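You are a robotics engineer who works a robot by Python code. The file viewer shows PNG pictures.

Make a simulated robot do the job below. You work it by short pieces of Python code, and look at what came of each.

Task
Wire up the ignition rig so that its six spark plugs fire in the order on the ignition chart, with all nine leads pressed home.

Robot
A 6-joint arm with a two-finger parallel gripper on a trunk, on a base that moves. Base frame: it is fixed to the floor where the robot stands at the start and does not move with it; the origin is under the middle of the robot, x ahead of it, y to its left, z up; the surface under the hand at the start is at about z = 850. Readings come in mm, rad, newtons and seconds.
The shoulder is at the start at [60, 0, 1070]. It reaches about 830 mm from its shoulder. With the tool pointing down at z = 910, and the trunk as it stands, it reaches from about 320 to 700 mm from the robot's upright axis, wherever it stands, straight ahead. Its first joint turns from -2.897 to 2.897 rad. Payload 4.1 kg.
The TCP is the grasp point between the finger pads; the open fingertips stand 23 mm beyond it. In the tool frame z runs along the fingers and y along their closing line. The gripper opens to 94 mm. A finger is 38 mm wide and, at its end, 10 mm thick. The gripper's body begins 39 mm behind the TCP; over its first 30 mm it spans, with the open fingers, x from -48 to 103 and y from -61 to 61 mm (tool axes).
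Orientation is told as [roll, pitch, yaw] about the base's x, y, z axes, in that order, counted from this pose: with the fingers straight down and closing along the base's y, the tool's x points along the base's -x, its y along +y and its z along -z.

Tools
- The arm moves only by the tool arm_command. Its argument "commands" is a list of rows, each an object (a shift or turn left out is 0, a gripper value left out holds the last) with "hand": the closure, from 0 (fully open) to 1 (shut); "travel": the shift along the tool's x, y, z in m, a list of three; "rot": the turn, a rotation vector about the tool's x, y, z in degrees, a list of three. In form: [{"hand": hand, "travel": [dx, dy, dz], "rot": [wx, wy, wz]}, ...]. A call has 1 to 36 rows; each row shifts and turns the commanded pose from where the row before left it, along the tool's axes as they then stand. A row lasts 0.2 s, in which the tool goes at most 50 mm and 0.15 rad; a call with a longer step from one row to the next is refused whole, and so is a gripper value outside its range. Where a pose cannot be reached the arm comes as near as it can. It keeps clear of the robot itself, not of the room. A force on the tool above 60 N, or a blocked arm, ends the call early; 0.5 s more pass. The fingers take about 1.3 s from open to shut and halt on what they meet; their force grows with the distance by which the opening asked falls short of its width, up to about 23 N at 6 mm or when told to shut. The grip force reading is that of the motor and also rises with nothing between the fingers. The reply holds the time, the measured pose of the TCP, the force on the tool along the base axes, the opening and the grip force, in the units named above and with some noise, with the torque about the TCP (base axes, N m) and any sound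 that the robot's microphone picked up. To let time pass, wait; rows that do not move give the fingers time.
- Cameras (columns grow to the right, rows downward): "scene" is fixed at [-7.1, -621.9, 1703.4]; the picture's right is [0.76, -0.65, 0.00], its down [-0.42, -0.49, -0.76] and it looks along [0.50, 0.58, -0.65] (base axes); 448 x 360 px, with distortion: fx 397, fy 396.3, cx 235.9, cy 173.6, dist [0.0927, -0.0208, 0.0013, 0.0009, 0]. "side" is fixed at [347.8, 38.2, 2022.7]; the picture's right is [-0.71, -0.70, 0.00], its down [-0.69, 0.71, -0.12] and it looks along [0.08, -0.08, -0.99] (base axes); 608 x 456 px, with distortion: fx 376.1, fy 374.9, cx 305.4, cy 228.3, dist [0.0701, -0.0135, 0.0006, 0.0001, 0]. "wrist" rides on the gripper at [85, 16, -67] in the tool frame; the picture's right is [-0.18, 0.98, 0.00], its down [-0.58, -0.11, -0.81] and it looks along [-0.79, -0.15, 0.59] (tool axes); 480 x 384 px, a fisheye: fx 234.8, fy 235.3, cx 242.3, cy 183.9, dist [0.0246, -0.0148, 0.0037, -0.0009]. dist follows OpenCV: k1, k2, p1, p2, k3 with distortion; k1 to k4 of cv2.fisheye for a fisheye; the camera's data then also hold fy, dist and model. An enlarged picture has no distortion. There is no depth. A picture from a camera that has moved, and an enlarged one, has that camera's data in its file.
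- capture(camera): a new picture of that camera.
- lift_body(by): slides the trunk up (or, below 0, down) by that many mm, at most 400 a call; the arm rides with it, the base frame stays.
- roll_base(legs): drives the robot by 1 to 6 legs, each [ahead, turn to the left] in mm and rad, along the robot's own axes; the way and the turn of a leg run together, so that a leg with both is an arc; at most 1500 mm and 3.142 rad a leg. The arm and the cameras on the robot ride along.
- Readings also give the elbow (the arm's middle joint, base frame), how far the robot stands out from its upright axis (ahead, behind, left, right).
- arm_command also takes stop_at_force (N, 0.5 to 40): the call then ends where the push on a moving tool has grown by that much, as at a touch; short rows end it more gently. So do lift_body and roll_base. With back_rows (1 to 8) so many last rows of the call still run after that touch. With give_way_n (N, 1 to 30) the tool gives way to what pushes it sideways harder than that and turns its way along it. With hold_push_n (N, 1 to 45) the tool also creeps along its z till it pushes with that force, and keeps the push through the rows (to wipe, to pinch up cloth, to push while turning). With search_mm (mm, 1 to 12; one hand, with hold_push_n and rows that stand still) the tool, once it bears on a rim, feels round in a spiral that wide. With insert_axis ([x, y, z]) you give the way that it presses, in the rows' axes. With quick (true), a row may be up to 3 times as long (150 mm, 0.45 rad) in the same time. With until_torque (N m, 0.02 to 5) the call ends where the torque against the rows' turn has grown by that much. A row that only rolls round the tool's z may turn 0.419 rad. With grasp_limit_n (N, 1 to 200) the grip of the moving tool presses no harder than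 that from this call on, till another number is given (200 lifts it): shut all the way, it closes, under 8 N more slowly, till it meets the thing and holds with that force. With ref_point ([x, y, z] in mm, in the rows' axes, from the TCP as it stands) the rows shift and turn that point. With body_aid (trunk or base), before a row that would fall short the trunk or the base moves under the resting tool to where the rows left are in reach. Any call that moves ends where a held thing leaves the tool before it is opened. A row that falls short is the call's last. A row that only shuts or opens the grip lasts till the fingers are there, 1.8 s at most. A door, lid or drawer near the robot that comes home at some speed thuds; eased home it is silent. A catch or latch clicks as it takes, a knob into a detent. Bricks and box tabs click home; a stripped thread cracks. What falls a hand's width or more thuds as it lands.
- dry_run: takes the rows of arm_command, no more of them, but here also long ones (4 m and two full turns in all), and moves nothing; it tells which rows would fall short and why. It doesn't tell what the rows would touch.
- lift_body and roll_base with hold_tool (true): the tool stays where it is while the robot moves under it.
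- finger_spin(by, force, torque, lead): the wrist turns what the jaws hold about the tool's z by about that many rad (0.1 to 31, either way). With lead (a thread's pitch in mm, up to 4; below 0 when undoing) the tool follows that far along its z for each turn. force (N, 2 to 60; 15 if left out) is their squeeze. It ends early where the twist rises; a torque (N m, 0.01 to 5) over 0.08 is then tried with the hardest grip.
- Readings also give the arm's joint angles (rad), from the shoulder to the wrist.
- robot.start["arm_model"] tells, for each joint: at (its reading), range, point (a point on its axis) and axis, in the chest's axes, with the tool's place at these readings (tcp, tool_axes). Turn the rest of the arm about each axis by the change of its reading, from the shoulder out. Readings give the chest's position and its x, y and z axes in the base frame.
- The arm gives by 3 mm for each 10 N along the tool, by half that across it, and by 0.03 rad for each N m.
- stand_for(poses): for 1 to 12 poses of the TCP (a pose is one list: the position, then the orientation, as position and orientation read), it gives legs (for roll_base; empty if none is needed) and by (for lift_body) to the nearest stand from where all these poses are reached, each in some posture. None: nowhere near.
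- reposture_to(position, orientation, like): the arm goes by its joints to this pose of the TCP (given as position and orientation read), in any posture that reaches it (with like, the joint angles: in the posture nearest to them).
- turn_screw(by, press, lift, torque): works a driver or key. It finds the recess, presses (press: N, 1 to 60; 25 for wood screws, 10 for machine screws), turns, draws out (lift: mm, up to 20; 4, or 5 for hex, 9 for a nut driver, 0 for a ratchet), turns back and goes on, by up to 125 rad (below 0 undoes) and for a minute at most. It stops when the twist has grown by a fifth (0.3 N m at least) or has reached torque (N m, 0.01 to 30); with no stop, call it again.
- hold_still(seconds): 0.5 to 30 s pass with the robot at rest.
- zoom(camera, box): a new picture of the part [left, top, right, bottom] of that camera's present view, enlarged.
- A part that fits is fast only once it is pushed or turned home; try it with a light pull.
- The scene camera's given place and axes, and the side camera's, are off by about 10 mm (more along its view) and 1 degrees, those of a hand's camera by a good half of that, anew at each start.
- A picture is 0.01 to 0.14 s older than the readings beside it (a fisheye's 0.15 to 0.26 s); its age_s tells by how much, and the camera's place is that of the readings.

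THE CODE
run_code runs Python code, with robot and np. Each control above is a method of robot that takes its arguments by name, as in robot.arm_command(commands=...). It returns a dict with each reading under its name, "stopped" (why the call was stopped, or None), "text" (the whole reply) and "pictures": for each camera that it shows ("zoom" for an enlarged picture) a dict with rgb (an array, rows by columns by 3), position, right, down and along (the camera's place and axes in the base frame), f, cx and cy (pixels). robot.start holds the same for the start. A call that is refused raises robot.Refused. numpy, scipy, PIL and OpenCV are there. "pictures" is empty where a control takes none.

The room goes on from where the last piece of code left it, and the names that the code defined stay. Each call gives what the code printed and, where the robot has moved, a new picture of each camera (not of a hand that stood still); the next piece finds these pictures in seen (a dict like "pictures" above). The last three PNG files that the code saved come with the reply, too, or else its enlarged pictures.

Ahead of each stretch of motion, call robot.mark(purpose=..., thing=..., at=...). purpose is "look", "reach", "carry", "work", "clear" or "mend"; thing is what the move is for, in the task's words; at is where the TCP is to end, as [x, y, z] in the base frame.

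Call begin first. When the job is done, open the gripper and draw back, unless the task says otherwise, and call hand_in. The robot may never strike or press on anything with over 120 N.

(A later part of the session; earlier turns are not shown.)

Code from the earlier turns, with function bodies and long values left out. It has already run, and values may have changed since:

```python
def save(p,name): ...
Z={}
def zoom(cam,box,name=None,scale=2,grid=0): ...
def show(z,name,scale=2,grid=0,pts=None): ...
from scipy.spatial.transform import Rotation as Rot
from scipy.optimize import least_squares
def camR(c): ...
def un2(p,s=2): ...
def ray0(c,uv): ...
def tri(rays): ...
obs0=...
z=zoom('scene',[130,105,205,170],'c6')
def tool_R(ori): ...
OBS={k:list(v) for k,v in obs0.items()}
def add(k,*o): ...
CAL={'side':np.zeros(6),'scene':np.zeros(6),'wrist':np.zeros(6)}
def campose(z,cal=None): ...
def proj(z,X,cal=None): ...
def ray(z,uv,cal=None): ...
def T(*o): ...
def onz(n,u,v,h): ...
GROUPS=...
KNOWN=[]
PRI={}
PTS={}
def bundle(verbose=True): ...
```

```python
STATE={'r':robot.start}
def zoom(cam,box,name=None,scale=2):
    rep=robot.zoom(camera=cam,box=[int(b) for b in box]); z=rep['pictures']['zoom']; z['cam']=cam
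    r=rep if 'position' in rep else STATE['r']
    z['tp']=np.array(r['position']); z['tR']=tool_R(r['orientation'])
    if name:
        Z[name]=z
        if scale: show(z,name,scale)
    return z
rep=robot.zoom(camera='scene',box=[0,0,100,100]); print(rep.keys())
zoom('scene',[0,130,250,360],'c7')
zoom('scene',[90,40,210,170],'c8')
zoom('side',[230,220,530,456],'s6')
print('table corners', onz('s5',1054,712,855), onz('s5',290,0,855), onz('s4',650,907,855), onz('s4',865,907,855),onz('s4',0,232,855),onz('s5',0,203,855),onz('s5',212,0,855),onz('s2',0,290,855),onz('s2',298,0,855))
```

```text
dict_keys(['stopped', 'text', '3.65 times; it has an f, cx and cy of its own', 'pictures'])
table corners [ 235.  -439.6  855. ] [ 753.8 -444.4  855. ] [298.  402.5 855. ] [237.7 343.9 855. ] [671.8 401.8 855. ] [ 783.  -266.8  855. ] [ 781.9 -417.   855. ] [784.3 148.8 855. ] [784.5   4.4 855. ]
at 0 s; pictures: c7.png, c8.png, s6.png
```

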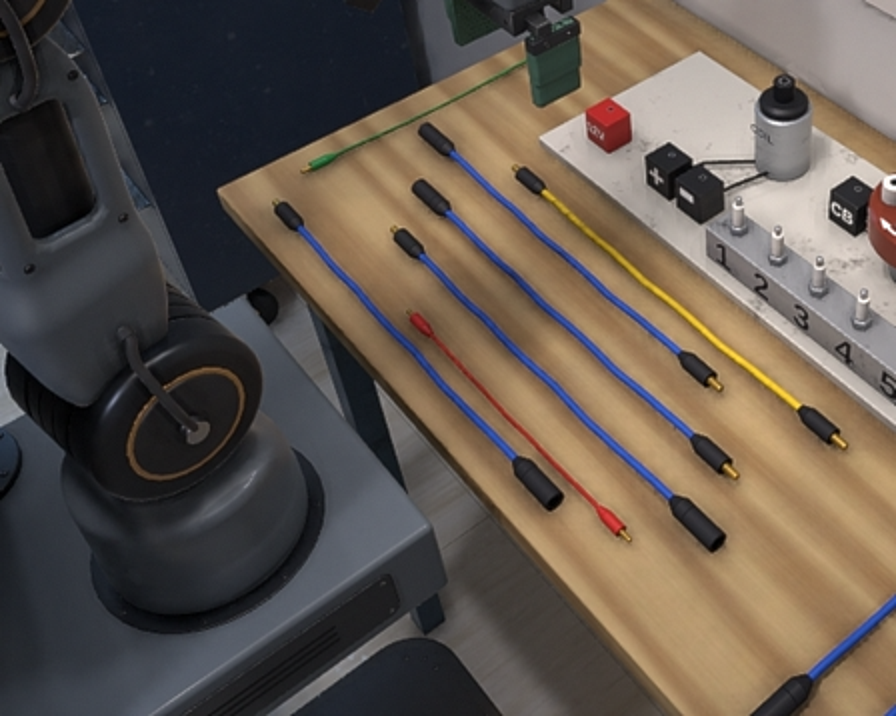

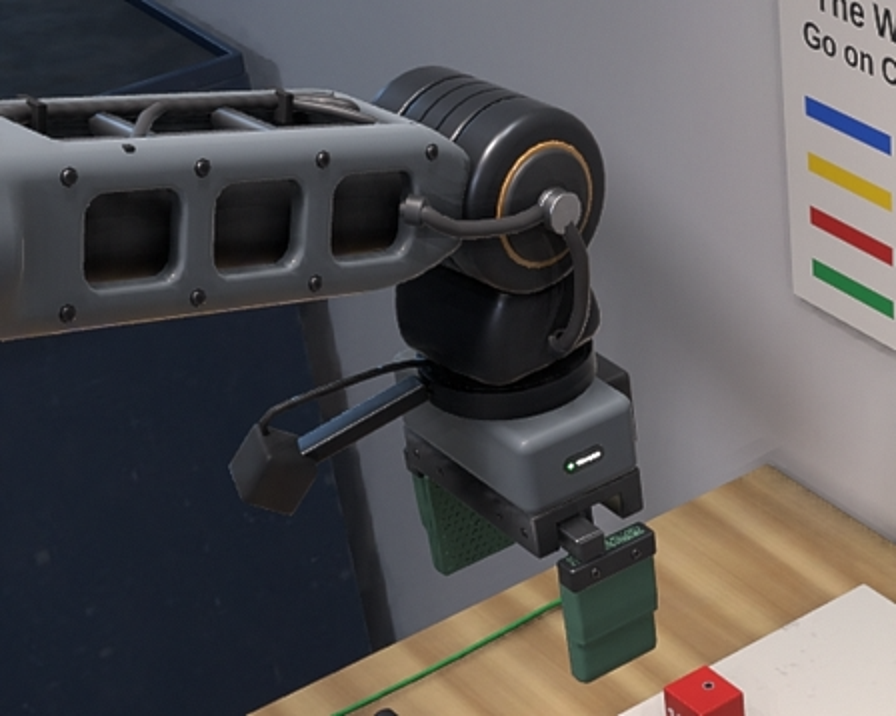

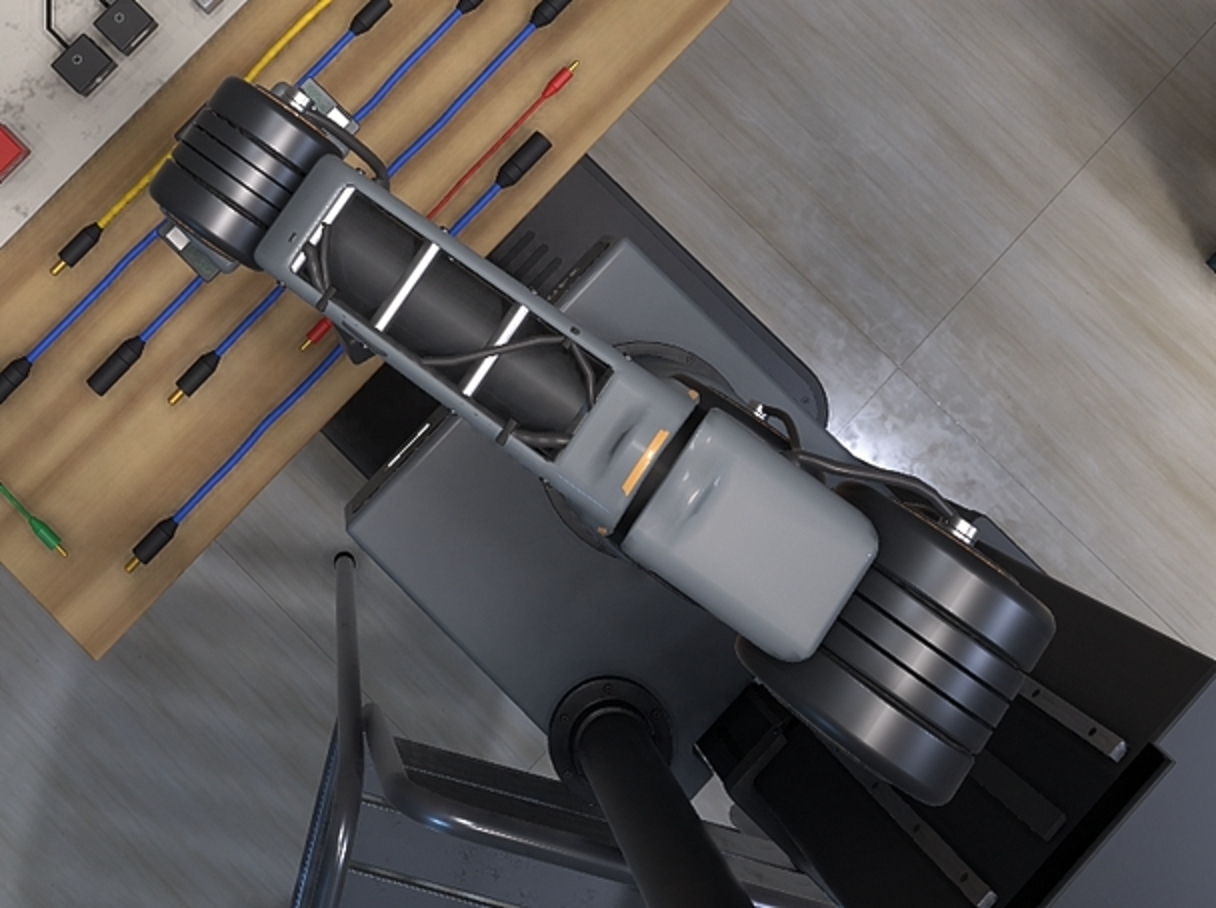

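```python
print('platform corner',T(('c7',431,524),('s6',627,238)))
def onx(n,u,v,h,ax=0):
    o,d=ray(Z[n],un2((u,v))); return o+d*(h-o[ax])/d[ax]
pc=T(('c7',431,524),('s6',627,238))[0]
print('bottom',onx('c7',445,585,pc[0]), 'left corner',onz('s6',348,525,pc[2]))
zoom('scene',[195,0,335,150],'c9'); zoom('side',[10,70,240,260],'s7')
# plug dims
H=863.4
def d2(n,a,b,h): return np.linalg.norm(onz(n,*a,h)-onz(n,*b,h))
print('pin: tip-face',d2('s3',(657,309),(636,333),H),'face-cyl end',d2('s3',(636,333),(586,384),H),'cone',d2('s3',(586,384),(571,400),H),'dia',d2('s3',(622,321),(648,345),H),'pin dia',d2('s3',(638,320),(649,331),H),'cable',d2('s3',(536,423),(548,434),H))
print('boot: face-cyl end',d2('s3',(801,336),(729,411),H),'cone',d2('s3',(729,411),(714,427),H),'dia',d2('s3',(787,322),(815,349),H))
print('small: tip-face',d2('s3',(799,496),(781,515),H),'face-cyl end',d2('s3',(781,515),(752,546),H),'cone',d2('s3',(752,546),(735,564),H),'dia',d2('s3',(773,507),(790,523),H))
print('rail top', T(('s1',1200,466),('c4',402,239)),T(('s1',1099,369),('c4',451,196)),T(('s2',836,472),('c5',430,507)))
print('cube', T(('s2',340,875),('c5',88,180)),T(('s2',273,808),('c5',155,143)),T(('s2',346,736),('c5',216,179)))
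print('tower dia',d2('s1',(301,580),(389,583),963),'hole',d2('s1',(327,580),(363,580),963),'cap',d2('s1',(157,460),(630,460),940))
print('cube hole',d2('s2',(325,796),(340,796),905), 'coil dia',d2('s2',(332,255),(502,255),945))
print('plug1 nut',onx('c5',521,502,542),'ceramic top',onx('c5',521,447,542))
print('tower base',onx('c1',514,407,639.9),onx('c1',468,307,659.1))
```

```text
platform corner (array([ 176.6, -102.4,  909.4]), [np.float64(0.7013658414246433), np.float64(0.7013658414245734)])
bottom [176.6 -97.6 823.3] left corner [180.9 191.5 909.4]
pin: tip-face 13.346466326611248 face-cyl end 29.774475713173278 cone 9.118287413107637 dia 14.569021005700666 pin dia 6.410268807014599 cable 6.6752070643687995
boot: face-cyl end 43.449059624910795 cone 9.130209914655651 dia 15.96116271323613
small: tip-face 10.849228147380025 face-cyl end 17.559030849346186 cone 10.219506260237027 dia 9.473373965555238
rail top (array([ 522.3, -302.5,  906. ]), [np.float64(0.0813980612397938), np.float64(0.08139806123966178)]) (array([ 558. , -302.8,  907.6]), [np.float64(0.4327636514208702), np.float64(0.43276365142109374)]) (array([523.4,  -6.5, 905.5]), [np.float64(0.2906981437576195), np.float64(0.2906981437575569)])
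cube (array([546.1, 200.5, 904.2]), [np.float64(0.26825307388048675), np.float64(0.26825307388059294)]) (array([577. , 200.8, 904.2]), [np.float64(0.22597724776687314), np.float64(0.2259772477666678)]) (array([576.8, 167. , 907.4]), [np.float64(0.5820503570402537), np.float64(0.5820503570403563)])
tower dia 21.000596421688858 hole 8.583145961595648 cap 115.60371735296255
cube hole 4.901678166962237 coil dia 54.619699498263515
plug1 nut [542.  -29.2 911.7] ceramic top [542.  -29.4 935.4]
tower base [ 639.9 -189.3  946.5] [ 659.1 -157.4  947.9]
at 0 s; pictures: c9.png, s7.png
```

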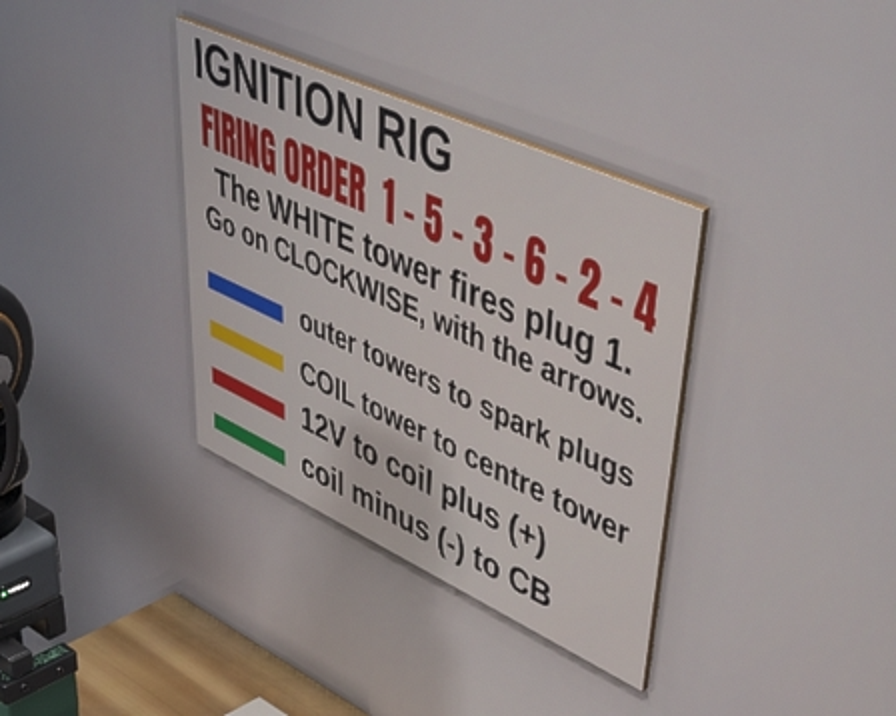

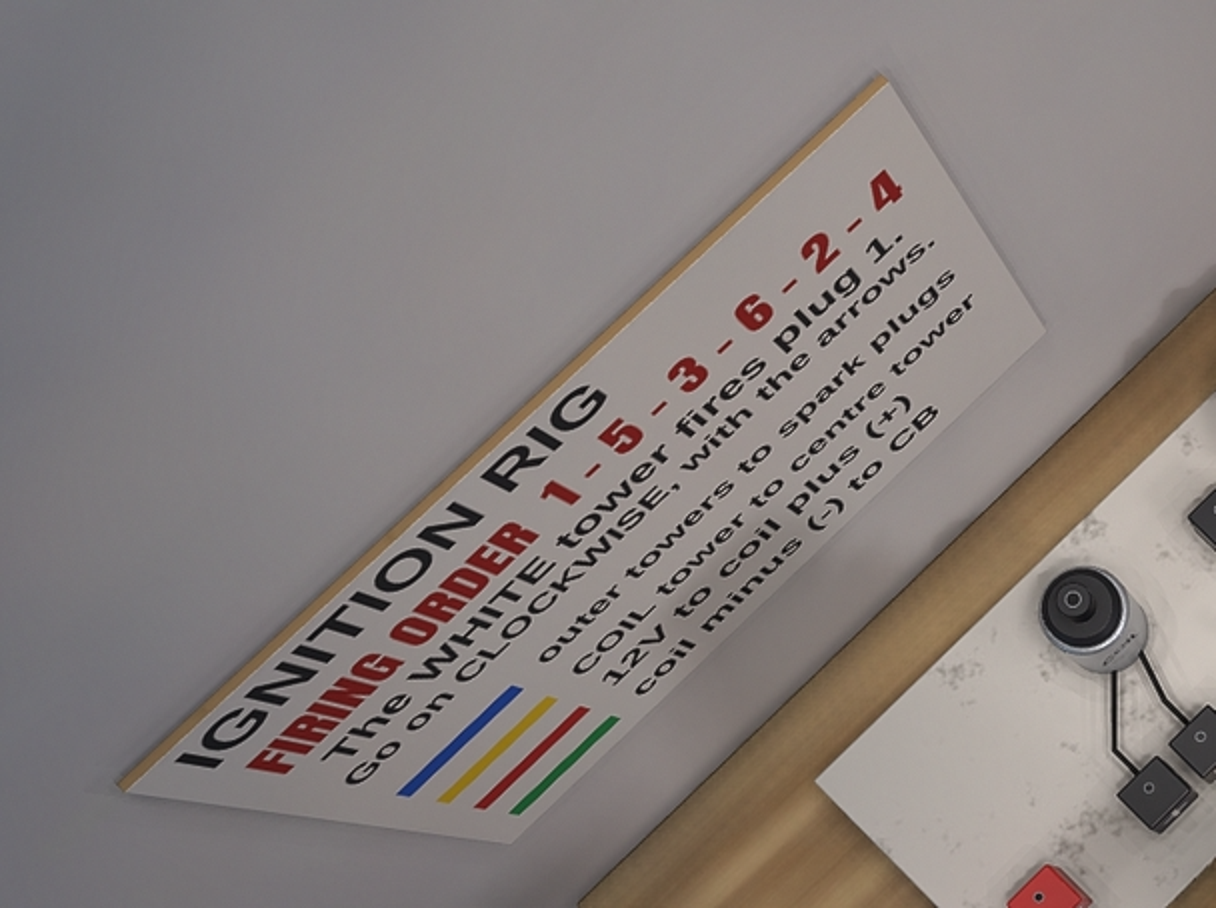

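```python
print('chart',T(('c9',177,16),('s7',128,792))[0],T(('c9',706,209),('s7',888,83))[0],T(('c9',645,691),('s7',1047,328))[0],T(('c9',198,442),('s7',511,843))[0])
def intool(n,u,v,ax,val):
    z=Z[n]; o,d=ray(z,un2((u,v))); o=(o-z['tp'])@z['tR']; d=d@z['tR']; return o+d*(val-o[ax])/d[ax]
print('finger outer tip corners',intool('c6',528,652,2,23),intool('c6',677,584,2,23),'inner',intool('c6',508,635,2,23),'left inner',intool('c6',256,437,2,23))
print('step',intool('c6',530,578,1,-57),intool('c6',676,506,1,-60),'finger top',intool('c6',505,430,1,-61),intool('c6',673,352,1,-61))
print('rail bottom corners',intool('c6',443,402,2,-39),intool('c6',650,303,2,-39),intool('c6',178,228,2,-39))
print('body top', intool('c6',410,175,1,-52),intool('c6',622,92,1,-52))
print('dark block',intool('c6',622,38,0,-48),intool('c6',635,170,0,-48))
print('camera cube',[intool('c8',u,v,1,16) for u,v in [(229,470),(292,514),(316,468),(258,425),(420,385)]])
print('wrist housing',intool('c8',560,208,0,0),intool('c8',604,170,1,-45),intool('c8',550,112,1,-40))
print('wrist cam finger corners',intool('w2',533,461,2,23),intool('w2',648,645,2,23),intool('w1',778,300,2,23),intool('w1',733,545,2,23))
zoom('wrist',[300,100,420,230],'w5');zoom('wrist',[80,120,200,250],'w6')
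```

```text
chart [ 778.6  356.7 1305.6] [ 779.4  -59.8 1303.5] [ 779.8  -61.9 1006.4] [ 779.7  356.4 1008. ]
finger outer tip corners [ 15.4 -48.6  23. ] [-21.6 -51.4  23. ] inner [ 15.1 -41.   23. ] left inner [14.4 55.7 23. ]
step [ 17.7 -57.   -2.5] [-17.6 -60.   -4.5] finger top [ 21.4 -61.  -43.6] [-20.1 -61.  -42.6]
rail bottom corners [ 21.4 -39.  -39. ] [-30.3 -39.2 -39. ] [ 25.7  52.1 -39. ]
body top [  29.1  -52.  -101.9] [-20.5 -52.  -99.4]
dark block [-48.  -12.8 -83.3] [-48.  -12.4 -51.3]
camera cube [array([115.7,  16. , -96.9]), array([ 95.3,  16. , -67.6]), array([ 81.6,  16. , -82.6]), array([ 100.6,   16. , -110.1]), array([ 31.4,  16. , -99. ])]
wrist housing [   0.   -51.4 -188.4] [ -24.7  -45.  -192.6] [  -7.9  -40.  -218.4]
wrist cam finger corners [ 13.9 -49.7  23. ] [-26.6 -51.1  23. ] [13.9 50.9 23. ] [-23.6  50.9  23. ]
at 0 s; pictures: w5.png, w6.png
```

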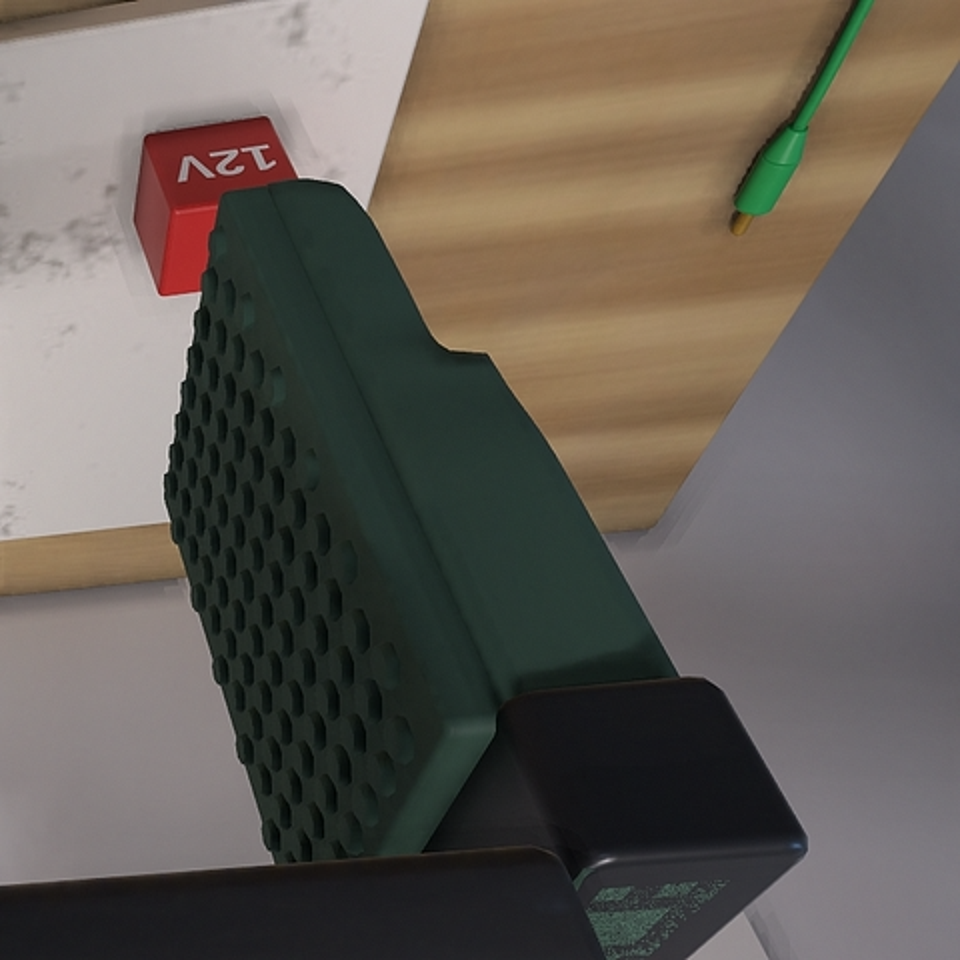

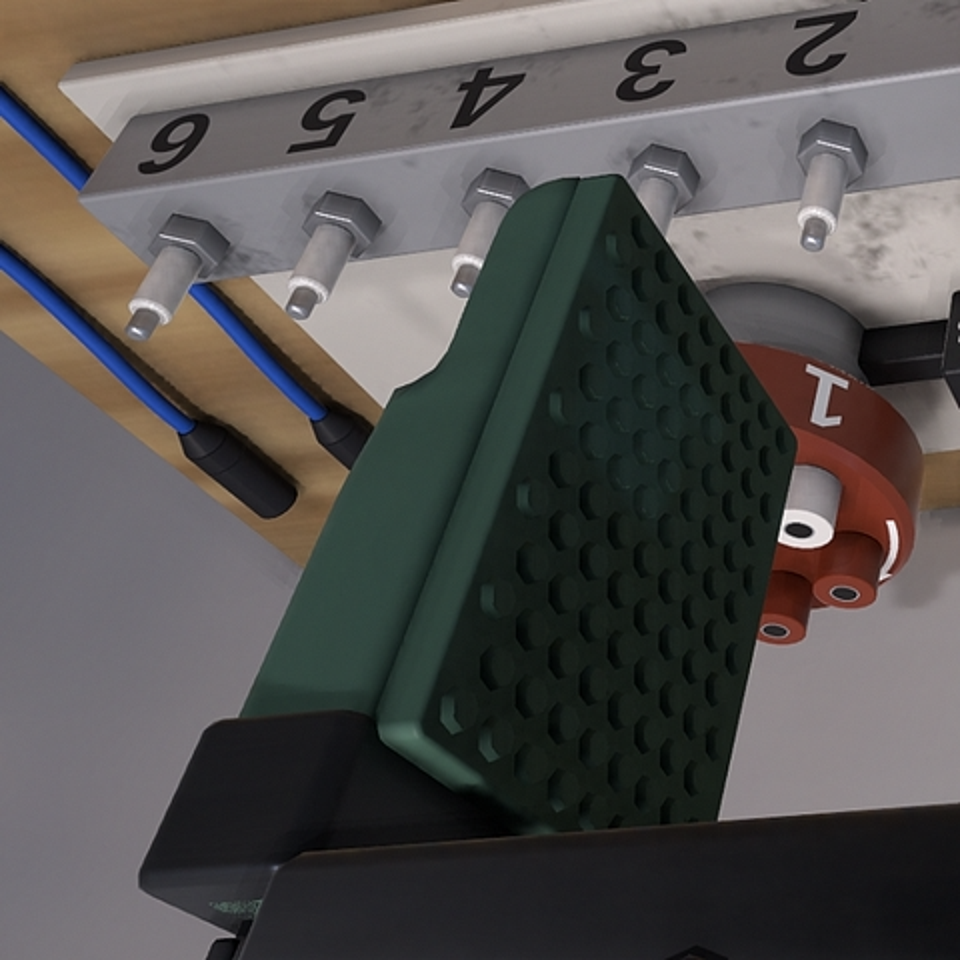

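```python
KNOWN[:]=[('w6',622,177,(18.3,-47,22.3),.7),('w6',797,450,(-18.3,-47,22.3),.7),('w5',219,195,(18.3,47,22.3),.7),('w5',163,490,(-18.3,47,22.3),.7),
('c6',508,635,(18.5,-47,22.5),1),('c6',256,437,(18.5,47.5,23),1)]
add('W',('w6',800,530));add('A',('w6',843,594));add('B',('w6',776,631));add('P2',('w6',813,246));add('P4',('w6',461,291));add('P5',('w6',297,314));add('P6',('w6',136,333));add('gF',('w5',736,232))
bundle()
AM=robot.start['arm_model']; IDX=[0,1,3,4,5,6]
Q0=np.array(AM['at'])[IDX]; AX=np.array(AM['axis'])[IDX]; AX/=np.linalg.norm(AX,axis=1)[:,None]; PT=np.array(AM['point'])[IDX]; RNG=np.array(AM['range'])[IDX]
TCP0=np.array(AM['tcp']); TR0=np.array(AM['tool_axes']).T
CHEST={'p':np.array(robot.start['chest position']),'R':np.eye(3)}
def rv(a,t):
    K=np.array([[0,-a[2],a[1]],[a[2],0,-a[0]],[-a[1],a[0],0]]); return np.eye(3)+np.sin(t)*K+(1-np.cos(t))*K@K
def fk(q,full=False):
    R=CHEST['R'].copy();t=CHEST['p'].copy();ax=[];pt=[]
    for i in range(6):
        ax.append(R@AX[i]);pt.append(R@PT[i]+t)
        Ri=rv(AX[i],q[i]-Q0[i]); t=t+R@(PT[i]-Ri@PT[i]); R=R@Ri
    p=R@TCP0+t; Rt=R@TR0
    return (p,Rt,np.array(ax),np.array(pt)) if full else (p,Rt)
def ik(p,R,q,it=60):
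    q=np.array(q,float)
    for _ in range(it):
        pp,RR,ax,pt=fk(q,True)
        e=np.concatenate([(p-pp)/200,Rot.from_matrix(R@RR.T).as_rotvec()])
        if np.linalg.norm(e)<2e-4: break
        J=np.vstack([np.cross(ax,pp-pt).T/200,ax.T])
        dq=J.T@np.linalg.solve(J@J.T+1e-4*np.eye(6),e); m=np.abs(dq).max()
        q+=dq*min(1,.3/m)
    return q,np.linalg.norm(e)
print(fk(np.array(robot.start['joint angles'])[IDX]))
```

```text
side [-5.7  1.8  9.1] [0.14, 0.11, 0.23]
scene [ 2.9 12.4 16.7] [0.2, 1.22, 1.6]
wrist [-1.7 -2.3 -3.2] [0.26, 0.39, -0.1]
W [ 639.  -122.4  958.6] []
A [ 676.7 -122.8  958.6] []
B [ 695.6 -155.3  958.6] []
C [ 676.4 -188.   958.6] []
D [ 638.6 -187.7  958.6] []
E [ 619.9 -155.1  958.6] []
M [ 657.7 -155.1  965.5] []
CB [658.2 -65.9 900.8] []
P3 [ 540.5 -129.9  939.6] []
P4 [ 540.1 -179.6  939.7] []
P5 [ 540.  -229.   939.7] [('w6', 0.5)]
P6 [ 539.5 -278.7  939.5] []
12V [565.  182.9 900.7] []
yR [ 465.7 -235.9  859.3] [('w2', 0.5)]
b1R [ 432.3 -126.4  859.1] [('s3', 0.6)]
b2R [ 384.2 -197.7  859.5] [('w2', 0.5)]
b3R [ 335.1 -230.9  859.1] []
rR [ 290.  -182.7  856.1] []
b4R [ 267.7 -121.   859.7] []
gN [311.1 360.8 856.2] []
corner [511.5 236.2 861.2] [('s4', 0.7), ('w3', 0.6)]
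corner2 [ 509.2 -317.9  860.8] [('s5', 0.8), ('c4', 0.6), ('w2', 0.5)]
corner3 [ 725.4 -318.8  861.2] []
PL [564.7  88.5 900.8] []
MI [564.5  43.7 900.8] []
COIL [663.5  38.4 965.5] []
P1 [541.1 -30.6 939.5] [('s2', 0.9), ('w2', 0.6)]
P2 [540.9 -80.1 939.6] [('w6', 0.6)]
yL [467.9 219.5 859.2] []
b3L [334.2 225.7 859.2] [('c2', 0.5)]
b6N [ 257.6 -401.2  859.4] []
gF [621.1 358.8 855.7] [('w3', 1.3), ('w5', 0.6)]
rL [290.4 127.5 856. ] []
b4L [270.4 335.7 859.2] []
b5F [ 716.  -349.7  859.3] []
[('w6', 0.2), ('w6', 0.7), ('w5', 0.3), ('w5', 0.7), ('c6', 0.5), ('c6', 0.8)]
(array([ 390.6,   53.6, 1139.6]), array([[-1., -0., -0.],
       [-0.,  1.,  0.],
       [ 0.,  0., -1.]]))
at 0 s; pictures: none, as the robot has not moved
```

```python
for i in range(3):
    c=robot.capture(camera='wrist'); print(list(c.keys()), c['pictures']['wrist']['position'], np.round(c['pictures']['wrist']['along'],4).tolist())
from scipy.interpolate import PchipInterpolator, CubicSpline
D2R=np.pi/180; R00=np.diag([-1.,1,-1])
def Rof(psi,beta): return rv([0,0,1],psi*D2R)@rv([0,1,0],-beta*D2R)@R00
def angs(R):
    y=R[:,1]; psi=np.arctan2(-y[0],y[1]); z=rv([0,0,1],-psi)@R[:,2]; return psi/D2R,np.arctan2(z[0],-z[2])/D2R
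TABLE=850.5
def box_pts(lo,hi,st=5):
    g=[np.linspace(l,h,max(2,int((h-l)/st)+2)) for l,h in zip(lo,hi)]
    P=np.stack(np.meshgrid(*g,indexing='ij'),-1).reshape(-1,3)
    m=np.any((P==np.array(lo))|(P==np.array(hi)),1); return P[m]
def cyl_pts(r,z0,z1,st=8):
    a=np.linspace(0,2*np.pi,32,endpoint=False); return np.array([[r*np.cos(t),r*np.sin(t),z] for t in a for z in np.arange(z0,z1+.1,st)])
_a=np.random.RandomState(0).randn(400,3); SPH=_a/np.linalg.norm(_a,axis=1)[:,None]
BODY={'body':box_pts((-28,-52,-102),(28,52,-39),8),'block':box_pts((-48,-16,-85),(-28,16,-50),6),'flange':cyl_pts(42,-160,-100),
 'cam':np.vstack([box_pts((78,0,-108),(112,32,-62),6),box_pts((30,6,-104),(85,24,-84),8)]),'wrist':SPH*60+[0,0,-182]}
def finger_pts(g):
    P=np.vstack([box_pts((-19,g/2,-2),(19,g/2+10,23),3),box_pts((-19.5,g/2,-42),(19.5,g/2+14,-2),5)]); return np.vstack([P,P*[1,-1,1]])
def sd_box(P,lo,hi):
    q=np.maximum(np.array(lo)-P,P-np.array(hi)); return np.linalg.norm(np.maximum(q,0),axis=1)+np.minimum(q.max(1),0)
def sd_cyl(P,c,r,z0,z1):
    q=np.stack([np.hypot(P[:,0]-c[0],P[:,1]-c[1])-r,np.maximum(z0-P[:,2],P[:,2]-z1)],1); return np.linalg.norm(np.maximum(q,0),axis=1)+np.minimum(q.max(1),0)
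SEATED=set()
def env(P):
    d={'table':sd_box(P,(236,-442,800),(785,400,TABLE)),'board':sd_box(P,(510,-319,800),(727,237,TABLE+10)),'wall':778-P[:,0]}
    h=PTS['P3'][2]; d['rail']=sd_box(P,(PTS['P3'][0]-19,PTS['P6'][1]-25,850),(PTS['P3'][0]+19,PTS['P1'][1]+25,h-38))
    for k in ['P1','P2','P3','P4','P5','P6']:
        c=PTS[k]; d[k]=np.minimum(sd_cyl(P,c,5,880,c[2]),sd_cyl(P,c,9.5,880,c[2]-32))
        if k in SEATED: d[k]=np.minimum(d[k],sd_cyl(P,c,8,880,c[2]+28))
    for k in ['12V','PL','MI','CB']:
        c=PTS[k]; d[k]=sd_box(P,(c[0]-21,c[1]-17,850),(c[0]+12,c[1]+17,c[2]))
        if k in SEATED: d[k]=np.minimum(d[k],sd_cyl(P,c,5,880,c[2]+28))
    for k in ['W','A','B','C','D','E','M','COIL']:
        c=PTS[k]; d[k]=sd_cyl(P,c,10.6,900,c[2])
        if k in SEATED: d[k]=np.minimum(d[k],sd_cyl(P,c,7.3,880,c[2]+39))
    d['cap']=sd_cyl(P,PTS['M'],58,880,PTS['W'][2]-17); d['coil']=sd_cyl(P,PTS['COIL'],28,850,PTS['COIL'][2]-18)
    Pc=(P-CHEST['p'])@CHEST['R']; d['platform']=sd_box(Pc,(-150,-105,-247),(180,195,-160))
    return d
def clear(p,R,g,skip=()):
    out=[]
    for n,P in list(BODY.items())+[('finger',finger_pts(g))]:
        for k,v in env(P@R.T+p).items():
            if k not in skip: out.append((round(float(v.min()),1),n,k))
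    return sorted(out)[:4]
def grasp(theta,sx,s,d):
    t=theta*D2R; a=np.array([sx*np.sin(t),0,np.cos(t)]); n=np.array([-sx*np.cos(t),0,np.sin(t)])
    return dict(theta=theta,sx=sx,a=a,n=n,F=np.array([-19.*sx,0,23])+s*a-d*n)
def pose_pick(G,F,dira):
    psi,beta=(dira+180,-(90-G['theta'])) if G['sx']>0 else (dira,90-G['theta'])
    return np.array([*(np.array(F)-Rof(psi,beta)@G['F']),psi,beta])
def pose_ins(G,F,az):
    psi,beta=(az-180,G['theta']) if G['sx']>0 else (az,-G['theta'])
    return np.array([*(np.array(F)-Rof(psi,beta)@G['F']),psi,beta])
QNOW=np.array(robot.start['joint angles'])[IDX]
def test(w,g,q=None,skip=()):
    R=Rof(w[3],w[4]); q,e=ik(w[:3],R,QNOW if q is None else q,200)
    return np.round(np.degrees(q)).astype(int).tolist(),round(e,3),clear(w[:3],R,g,skip)
G=grasp(30,1,20,7)
print(test(pose_pick(G,(432,-113,TABLE+7.5),-90),28))
for k,azs in [('E',(90,240,270)),('D',(240,270)),('W',(70,90)),('C',(240,260)),('B',(90,110)),('M',(60,300)),('A',(60,75,90))]:
    for az in azs: print(k,az,test(pose_ins(G,PTS[k],az),15,skip=(k,)))
Gs=grasp(30,1,14,4.5)
for az in range(100,190,10): print('CB',az,test(pose_ins(Gs,PTS['CB'],az),10))
```

```text
['stopped', 'text', 'taken', 'pictures'] [ 305.4   68.5 1207.1] [0.7929, -0.148, -0.5911]
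['stopped', 'text', 'taken', 'pictures'] [ 305.4   68.5 1207.1] [0.7929, -0.148, -0.5911]
['stopped', 'text', 'taken', 'pictures'] [ 305.4   68.5 1207.1] [0.7929, -0.148, -0.5911]
([-11, 42, 119, -70, 65, -20], np.float64(0.0), [(0.5, 'finger', 'table'), (11.9, 'block', 'table'), (23.7, 'body', 'table'), (29.4, 'body', 'board')])
E 90 ([5, 45, 72, -34, 64, 101], np.float64(0.0), [(1.0, 'finger', 'W'), (12.0, 'finger', 'M'), (18.0, 'finger', 'cap'), (25.0, 'finger', 'D')])
E 240 ([26, 45, 72, 33, 65, -101], np.float64(0.0), [(5.6, 'finger', 'D'), (15.6, 'finger', 'M'), (18.0, 'finger', 'cap'), (29.1, 'finger', 'W')])
E 270 ([25, 59, 47, 27, 88, -120], np.float64(0.0), [(1.0, 'finger', 'D'), (12.0, 'finger', 'M'), (18.0, 'finger', 'cap'), (25.1, 'finger', 'W')])
D 240 ([28, 52, 59, 32, 71, -100], np.float64(0.0), [(19.0, 'finger', 'cap'), (20.9, 'finger', 'E'), (21.0, 'finger', 'C'), (24.8, 'finger', 'M')])
D 270 ([27, 72, 23, 27, 99, -116], np.float64(0.008), [(15.7, 'finger', 'C'), (18.0, 'finger', 'cap'), (19.9, 'finger', 'M'), (25.0, 'finger', 'E')])
W 70 ([2, 58, 49, -29, 84, 114], np.float64(0.0), [(10.0, 'finger', 'A'), (16.6, 'finger', 'M'), (18.0, 'finger', 'cap'), (28.0, 'finger', 'E')])
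W 90 ([1, 48, 66, -33, 68, 102], np.float64(0.0), [(15.9, 'finger', 'A'), (18.0, 'finger', 'cap'), (20.1, 'finger', 'M'), (21.2, 'cam', 'COIL')])
C 240 ([27, 62, 41, 31, 77, -94], np.float64(0.0), [(6.1, 'finger', 'D'), (15.7, 'finger', 'M'), (18.0, 'finger', 'cap'), (29.1, 'finger', 'B')])
C 260 ([26, 80, 8, 29, 100, -103], np.float64(0.109), [(13.3, 'finger', 'D'), (18.0, 'finger', 'cap'), (18.1, 'finger', 'M'), (26.8, 'finger', 'B')])
B 90 ([4, 66, 34, -31, 79, 92], np.float64(0.0), [(0.9, 'finger', 'A'), (12.0, 'finger', 'M'), (18.0, 'finger', 'cap'), (22.6, 'wrist', 'wall')])
B 110 ([5, 53, 57, -32, 60, 79], np.float64(0.0), [(1.1, 'finger', 'A'), (7.5, 'finger', 'M'), (18.0, 'finger', 'cap'), (22.3, 'finger', 'C')])
M 60 ([5, 69, 26, -27, 97, 115], np.float64(0.038), [(4.4, 'wrist', 'wall'), (6.6, 'cam', 'wall'), (8.4, 'finger', 'A'), (9.9, 'finger', 'W')])
M 300 ([21, 74, 18, 18, 111, -139], np.float64(0.273), [(4.4, 'wrist', 'wall'), (8.6, 'finger', 'C'), (9.9, 'finger', 'B'), (10.1, 'finger', 'D')])
A 60 ([2, 71, 24, -26, 98, 117], np.float64(0.122), [(-14.6, 'wrist', 'wall'), (-12.4, 'cam', 'wall'), (8.1, 'body', 'wall'), (10.2, 'flange', 'wall')])
A 75 ([2, 71, 25, -29, 92, 104], np.float64(0.0), [(12.3, 'wrist', 'wall'), (18.5, 'finger', 'cap'), (18.7, 'finger', 'W'), (22.7, 'finger', 'M')])
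A 90 ([1, 58, 49, -31, 75, 97], np.float64(0.0), [(15.6, 'finger', 'W'), (18.0, 'finger', 'cap'), (19.8, 'finger', 'M'), (22.5, 'cam', 'COIL')])
CB 100 ([-4, 54, 67, -35, 60, 102], np.float64(0.0), [(-7.6, 'cam', 'coil'), (0.8, 'finger', 'CB'), (5.0, 'body', 'coil'), (5.7, 'cam', 'COIL')])
CB 110 ([-4, 50, 74, -37, 53, 96], np.float64(0.0), [(-0.7, 'cam', 'coil'), (-0.6, 'finger', 'CB'), (1.2, 'body', 'coil'), (6.9, 'body', 'COIL')])
CB 120 ([-3, 47, 80, -39, 45, 90], np.float64(0.0), [(-2.5, 'body', 'coil'), (-0.7, 'finger', 'CB'), (-0.0, 'body', 'COIL'), (14.4, 'cam', 'coil')])
CB 130 ([-2, 45, 85, -40, 38, 82], np.float64(0.0), [(-2.5, 'body', 'coil'), (-2.1, 'finger', 'CB'), (8.5, 'body', 'COIL'), (18.6, 'finger', 'cap')])
CB 140 ([-1, 42, 89, -40, 31, 72], np.float64(0.0), [(-0.6, 'finger', 'CB'), (3.5, 'body', 'coil'), (17.1, 'finger', 'cap'), (20.7, 'body', 'COIL')])
CB 150 ([1, 41, 92, -36, 24, 59], np.float64(0.0), [(-1.0, 'finger', 'CB'), (14.4, 'body', 'coil'), (16.1, 'finger', 'cap'), (22.2, 'cam', 'MI')])
CB 160 ([3, 40, 95, -27, 19, 40], np.float64(0.0), [(-1.6, 'finger', 'CB'), (2.0, 'cam', 'P1'), (15.6, 'finger', 'cap'), (18.0, 'body', 'W')])
CB 170 ([5, 39, 95, -9, 16, 12], np.float64(0.0), [(-0.6, 'finger', 'CB'), (0.4, 'cam', 'P1'), (12.7, 'body', 'W'), (14.6, 'finger', 'cap')])
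CB 180 ([8, 39, 95, 14, 16, -20], np.float64(0.0), [(-0.2, 'finger', 'CB'), (0.9, 'cam', 'P1'), (7.6, 'body', 'W'), (10.0, 'cam', 'P2')])
at 0 s; pictures: none, as the robot has not moved
```

```python
CMD={'w':np.array([391.,53.3,1139.8,0,0]),'gap':94.}
LOG=[]
def upd(r):
    global QNOW
    STATE['r']=r; QNOW=np.array(r['joint angles'])[IDX]
    CHEST['p']=np.array(r['chest position'],float); CHEST['R']=np.array(r['chest axes'],float).T
    LOG.append({k:v for k,v in r.items() if k!='pictures'})
def meas(r=None):
    r=STATE['r'] if r is None else r
    R=tool_R(r['orientation']); psi,beta=angs(R); psi=CMD['w'][3]+(psi-CMD['w'][3]+180)%360-180
    return np.array([*r['position'],psi,beta])
def status(r):
    print('t',r['t'],'stop',r['stopped'],'meas',meas(r),'cmd',CMD['w'],'F',r['wrist_force'],'gap',r['finger_gap'],'gf',r['gripper_force'],'q',np.degrees(QNOW).round())
    extra=[k for k in r if k not in robot.start and k!='pictures']
    for k in extra: print('   ',k,':',r[k])
def plan(ways,vmax=40,wmax=7.5,w0=None,end_slow=True):
    W=np.array([CMD['w'] if w0 is None else w0]+[np.array(w,float) for w in ways])
    def dist(d): return np.maximum(np.linalg.norm(d[...,:3],axis=-1)/vmax,np.linalg.norm(d[...,3:],axis=-1)/wmax)
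    u=np.concatenate([[0],np.cumsum(np.maximum(dist(np.diff(W,axis=0)),1e-3)**.8)])
    S=PchipInterpolator(u,W)(np.linspace(0,u[-1],600))
    s=np.concatenate([[0],np.cumsum(dist(np.diff(S,axis=0))+1e-9)]); L=s[-1]
    n=int(np.ceil(L+2.0)) if L>1 else (2 if L>.15 else 1)
    v=np.array([min(1,(i+1)/3,(n-i)/3) for i in range(n)]); c=np.cumsum(v)/v.sum()*L
    return np.stack([np.interp(c,s,S[:,j]) for j in range(5)],1)
def rows_of(P,gap=None,w0=None):
    w=CMD['w'] if w0 is None else w0; rows=[]
    for i,x in enumerate(P):
        R0,R1=Rof(*w[3:]),Rof(*x[3:])
        row={'travel':(R0.T@(x[:3]-w[:3])/1000).tolist(),'rot':np.degrees(Rot.from_matrix(R0.T@R1).as_rotvec()).tolist()}
        if gap is not None:
            g=gap[i] if hasattr(gap,'__len__') else gap
            if g is not None: row['hand']=float(np.clip(1-g/94,0,1))
        rows.append(row); w=x
    return rows
def check(P,g,skip=(),q=None,verbose=True):
    q=(QNOW if q is None else q).copy(); worst=[];Q=[];emax=0
    for i,x in enumerate(P):
        R=Rof(*x[3:]); q,e=ik(x[:3],R,q); Q.append(q); emax=max(emax,e)
        worst.append(clear(x[:3],R,g,skip)[0]+(i,))
    Q=np.array(Q); marg=np.degrees(np.minimum(Q-RNG[:,0],RNG[:,1]-Q).min(0)); dq=np.degrees(np.abs(np.diff(np.vstack([Q[:1],Q]),axis=0)).max())
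    if verbose: print('rows',len(P),'ikerr %.3f'%emax,'limit margin',marg.round(),'max dq %.0f'%dq,'min|q6| %.0f'%np.degrees(np.abs(Q[:,4]).min()),'qend',np.degrees(q).round(),'clear',sorted(worst)[:3])
    return dict(q=q,ok=emax<.003 and marg.min()>1,clear=min(worst)[0],dq=dq,marg=marg.min(),worst=min(worst))
def run(P,gap=None,**kw):
    for i in range(0,len(P),36):
        Pi=P[i:i+36]; gi=gap[i:i+36] if hasattr(gap,'__len__') else gap
        r=robot.arm_command(commands=rows_of(Pi,gi),**kw); upd(r)
        if r['stopped']: CMD['w']=meas(r); break
        CMD['w']=np.array(Pi[-1],float)
    status(r); return r
def mark(p,t,w): robot.mark(purpose=p,thing=t,at=[float(x) for x in w[:3]])
def up(w,dz,dx=0,dy=0): return np.array(w,float)+[dx,dy,dz,0,0]
def plugdir(n,tip,rear,h):
    a=onz(n,*tip,h);b=onz(n,*rear,h); d=a-b; return a,np.degrees(np.arctan2(d[1],d[0])),np.linalg.norm(d)
F,dira,L=plugdir('s3',(429,376),(364,441),859); print(F,dira,L)
G=grasp(30,1,21,7)
wp=pose_pick(G,(F[0],F[1],TABLE+7.3),dira); wp[3]=(wp[3]+180)%360-180; print(wp)
P=plan([up(wp,40)])
c=check(P,30); print(robot.dry_run(commands=rows_of(P))['text'])
```

```text
[ 432.6 -113.   859. ] -90.66704189584686 37.86166659858175
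[433.  -81.6 878.8  89.3 -60. ]
rows 17 ikerr 0.000 limit margin [153.  79.  27.  97.  36. 137.] max dq 8 min|q6| 67 qend [-11.  36. 120. -67.  67. -25.] clear [(38.0, 'body', 'rail', 16), (39.8, 'body', 'rail', 15), (45.8, 'body', 'rail', 14)]
every row is in reach
at 0 s; pictures: scene, wrist, side
```

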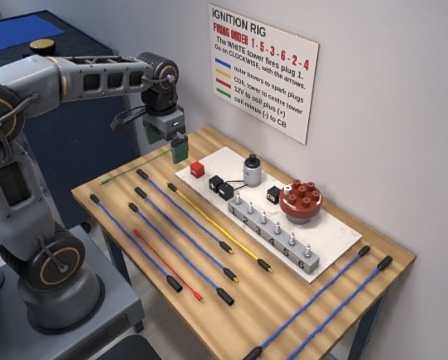

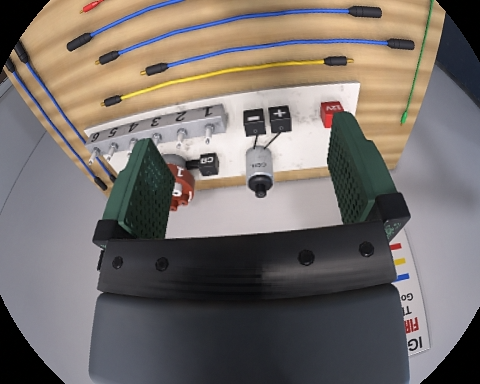

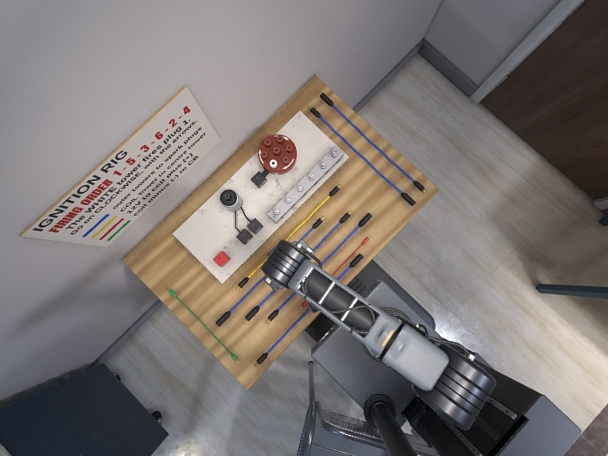

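```python
mark('reach','blue lead, pin end (for plug 4)',wp)
r=run(P,gap=list(np.linspace(90,32,len(P))))
print(r['text'])
zoom('wrist',[140,60,340,220],'w7'); 
```

```text
t 3.9 stop None meas [431.9 -82.1 919.4  89.4 -60. ] cmd [433.  -81.6 918.8  89.3 -60. ] F [-0.2, 1.0, 0.0] gap 31.8 gf 0.0 q [-11.  36. 120. -67.  67. -25.]
    joints allow a turn about the tool's z of : [3.316, -2.443]
t: 3.9
position: [431.9, -82.1, 919.4]
orientation: [-0.004, 1.047, 1.556]
wrist_force: [-0.2, 1.0, 0.0]
moment: [0.03, 0.0, -0.05]
finger_gap: 31.8
gripper_force: 0.0
joint angles: [-0.188, 0.623, 0.0, 2.101, -1.168, 1.173, -0.443]
elbow: [267.7, 40.5, 1303.5]
joints allow a turn about the tool's z of: [3.316, -2.443]
trunk travel left (down, up): [-500.0, 90.0]
robot x, y, heading: [-0.3, 0.6, -0.001]
stands out: [484.0, 255.0, 272.0, 268.0]
chest position: [-0.2, -0.2, 1069.3]
chest axes: [[1.0, 0.0, 0.0001], [0.0, 1.0, 0.0], [-0.0001, 0.0, 1.0]]
at 4 s; pictures: scene, wrist, side, w7.png
```

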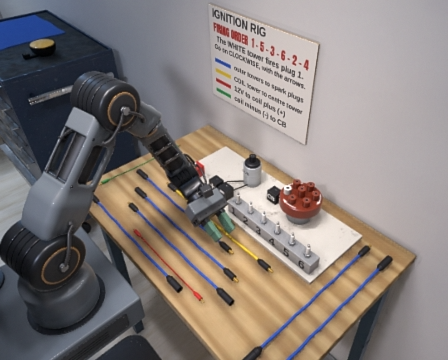

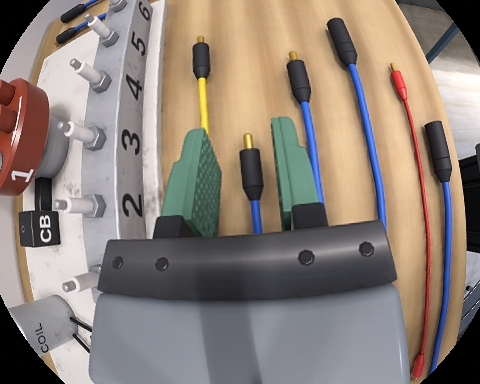

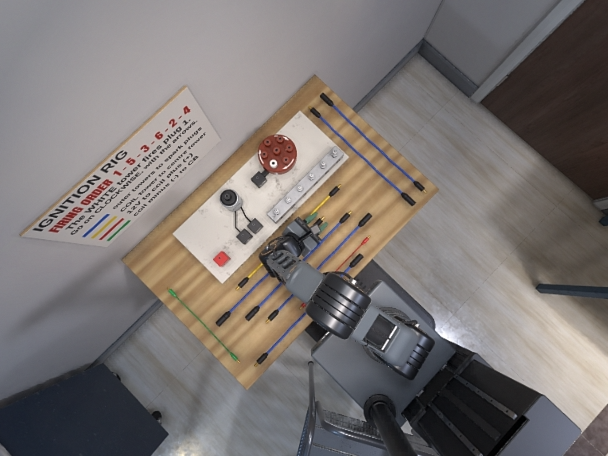

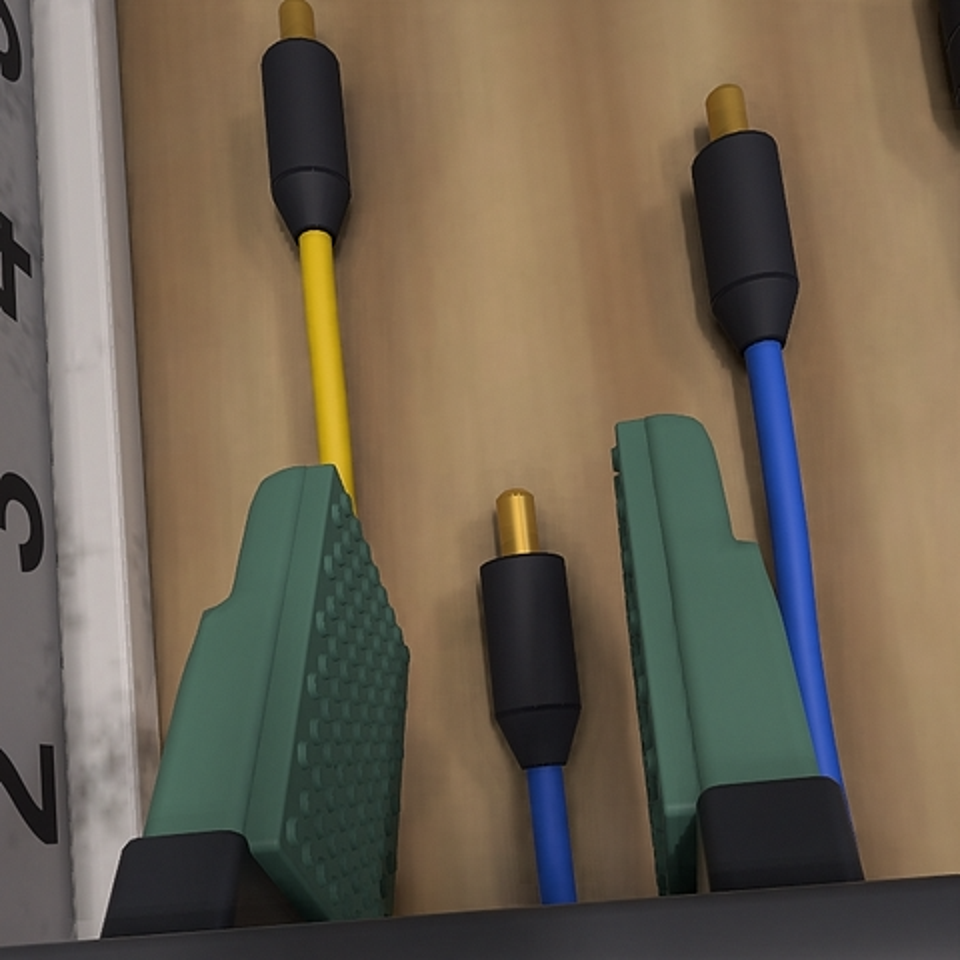

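```python
zoom('wrist',[40,10,160,240],'w8'); zoom('wrist',[270,10,440,140],'w9'); zoom('scene',[175,185,250,245],'c10')
```

```text
at 4 s; pictures: w8.png, w9.png, c10.png
```

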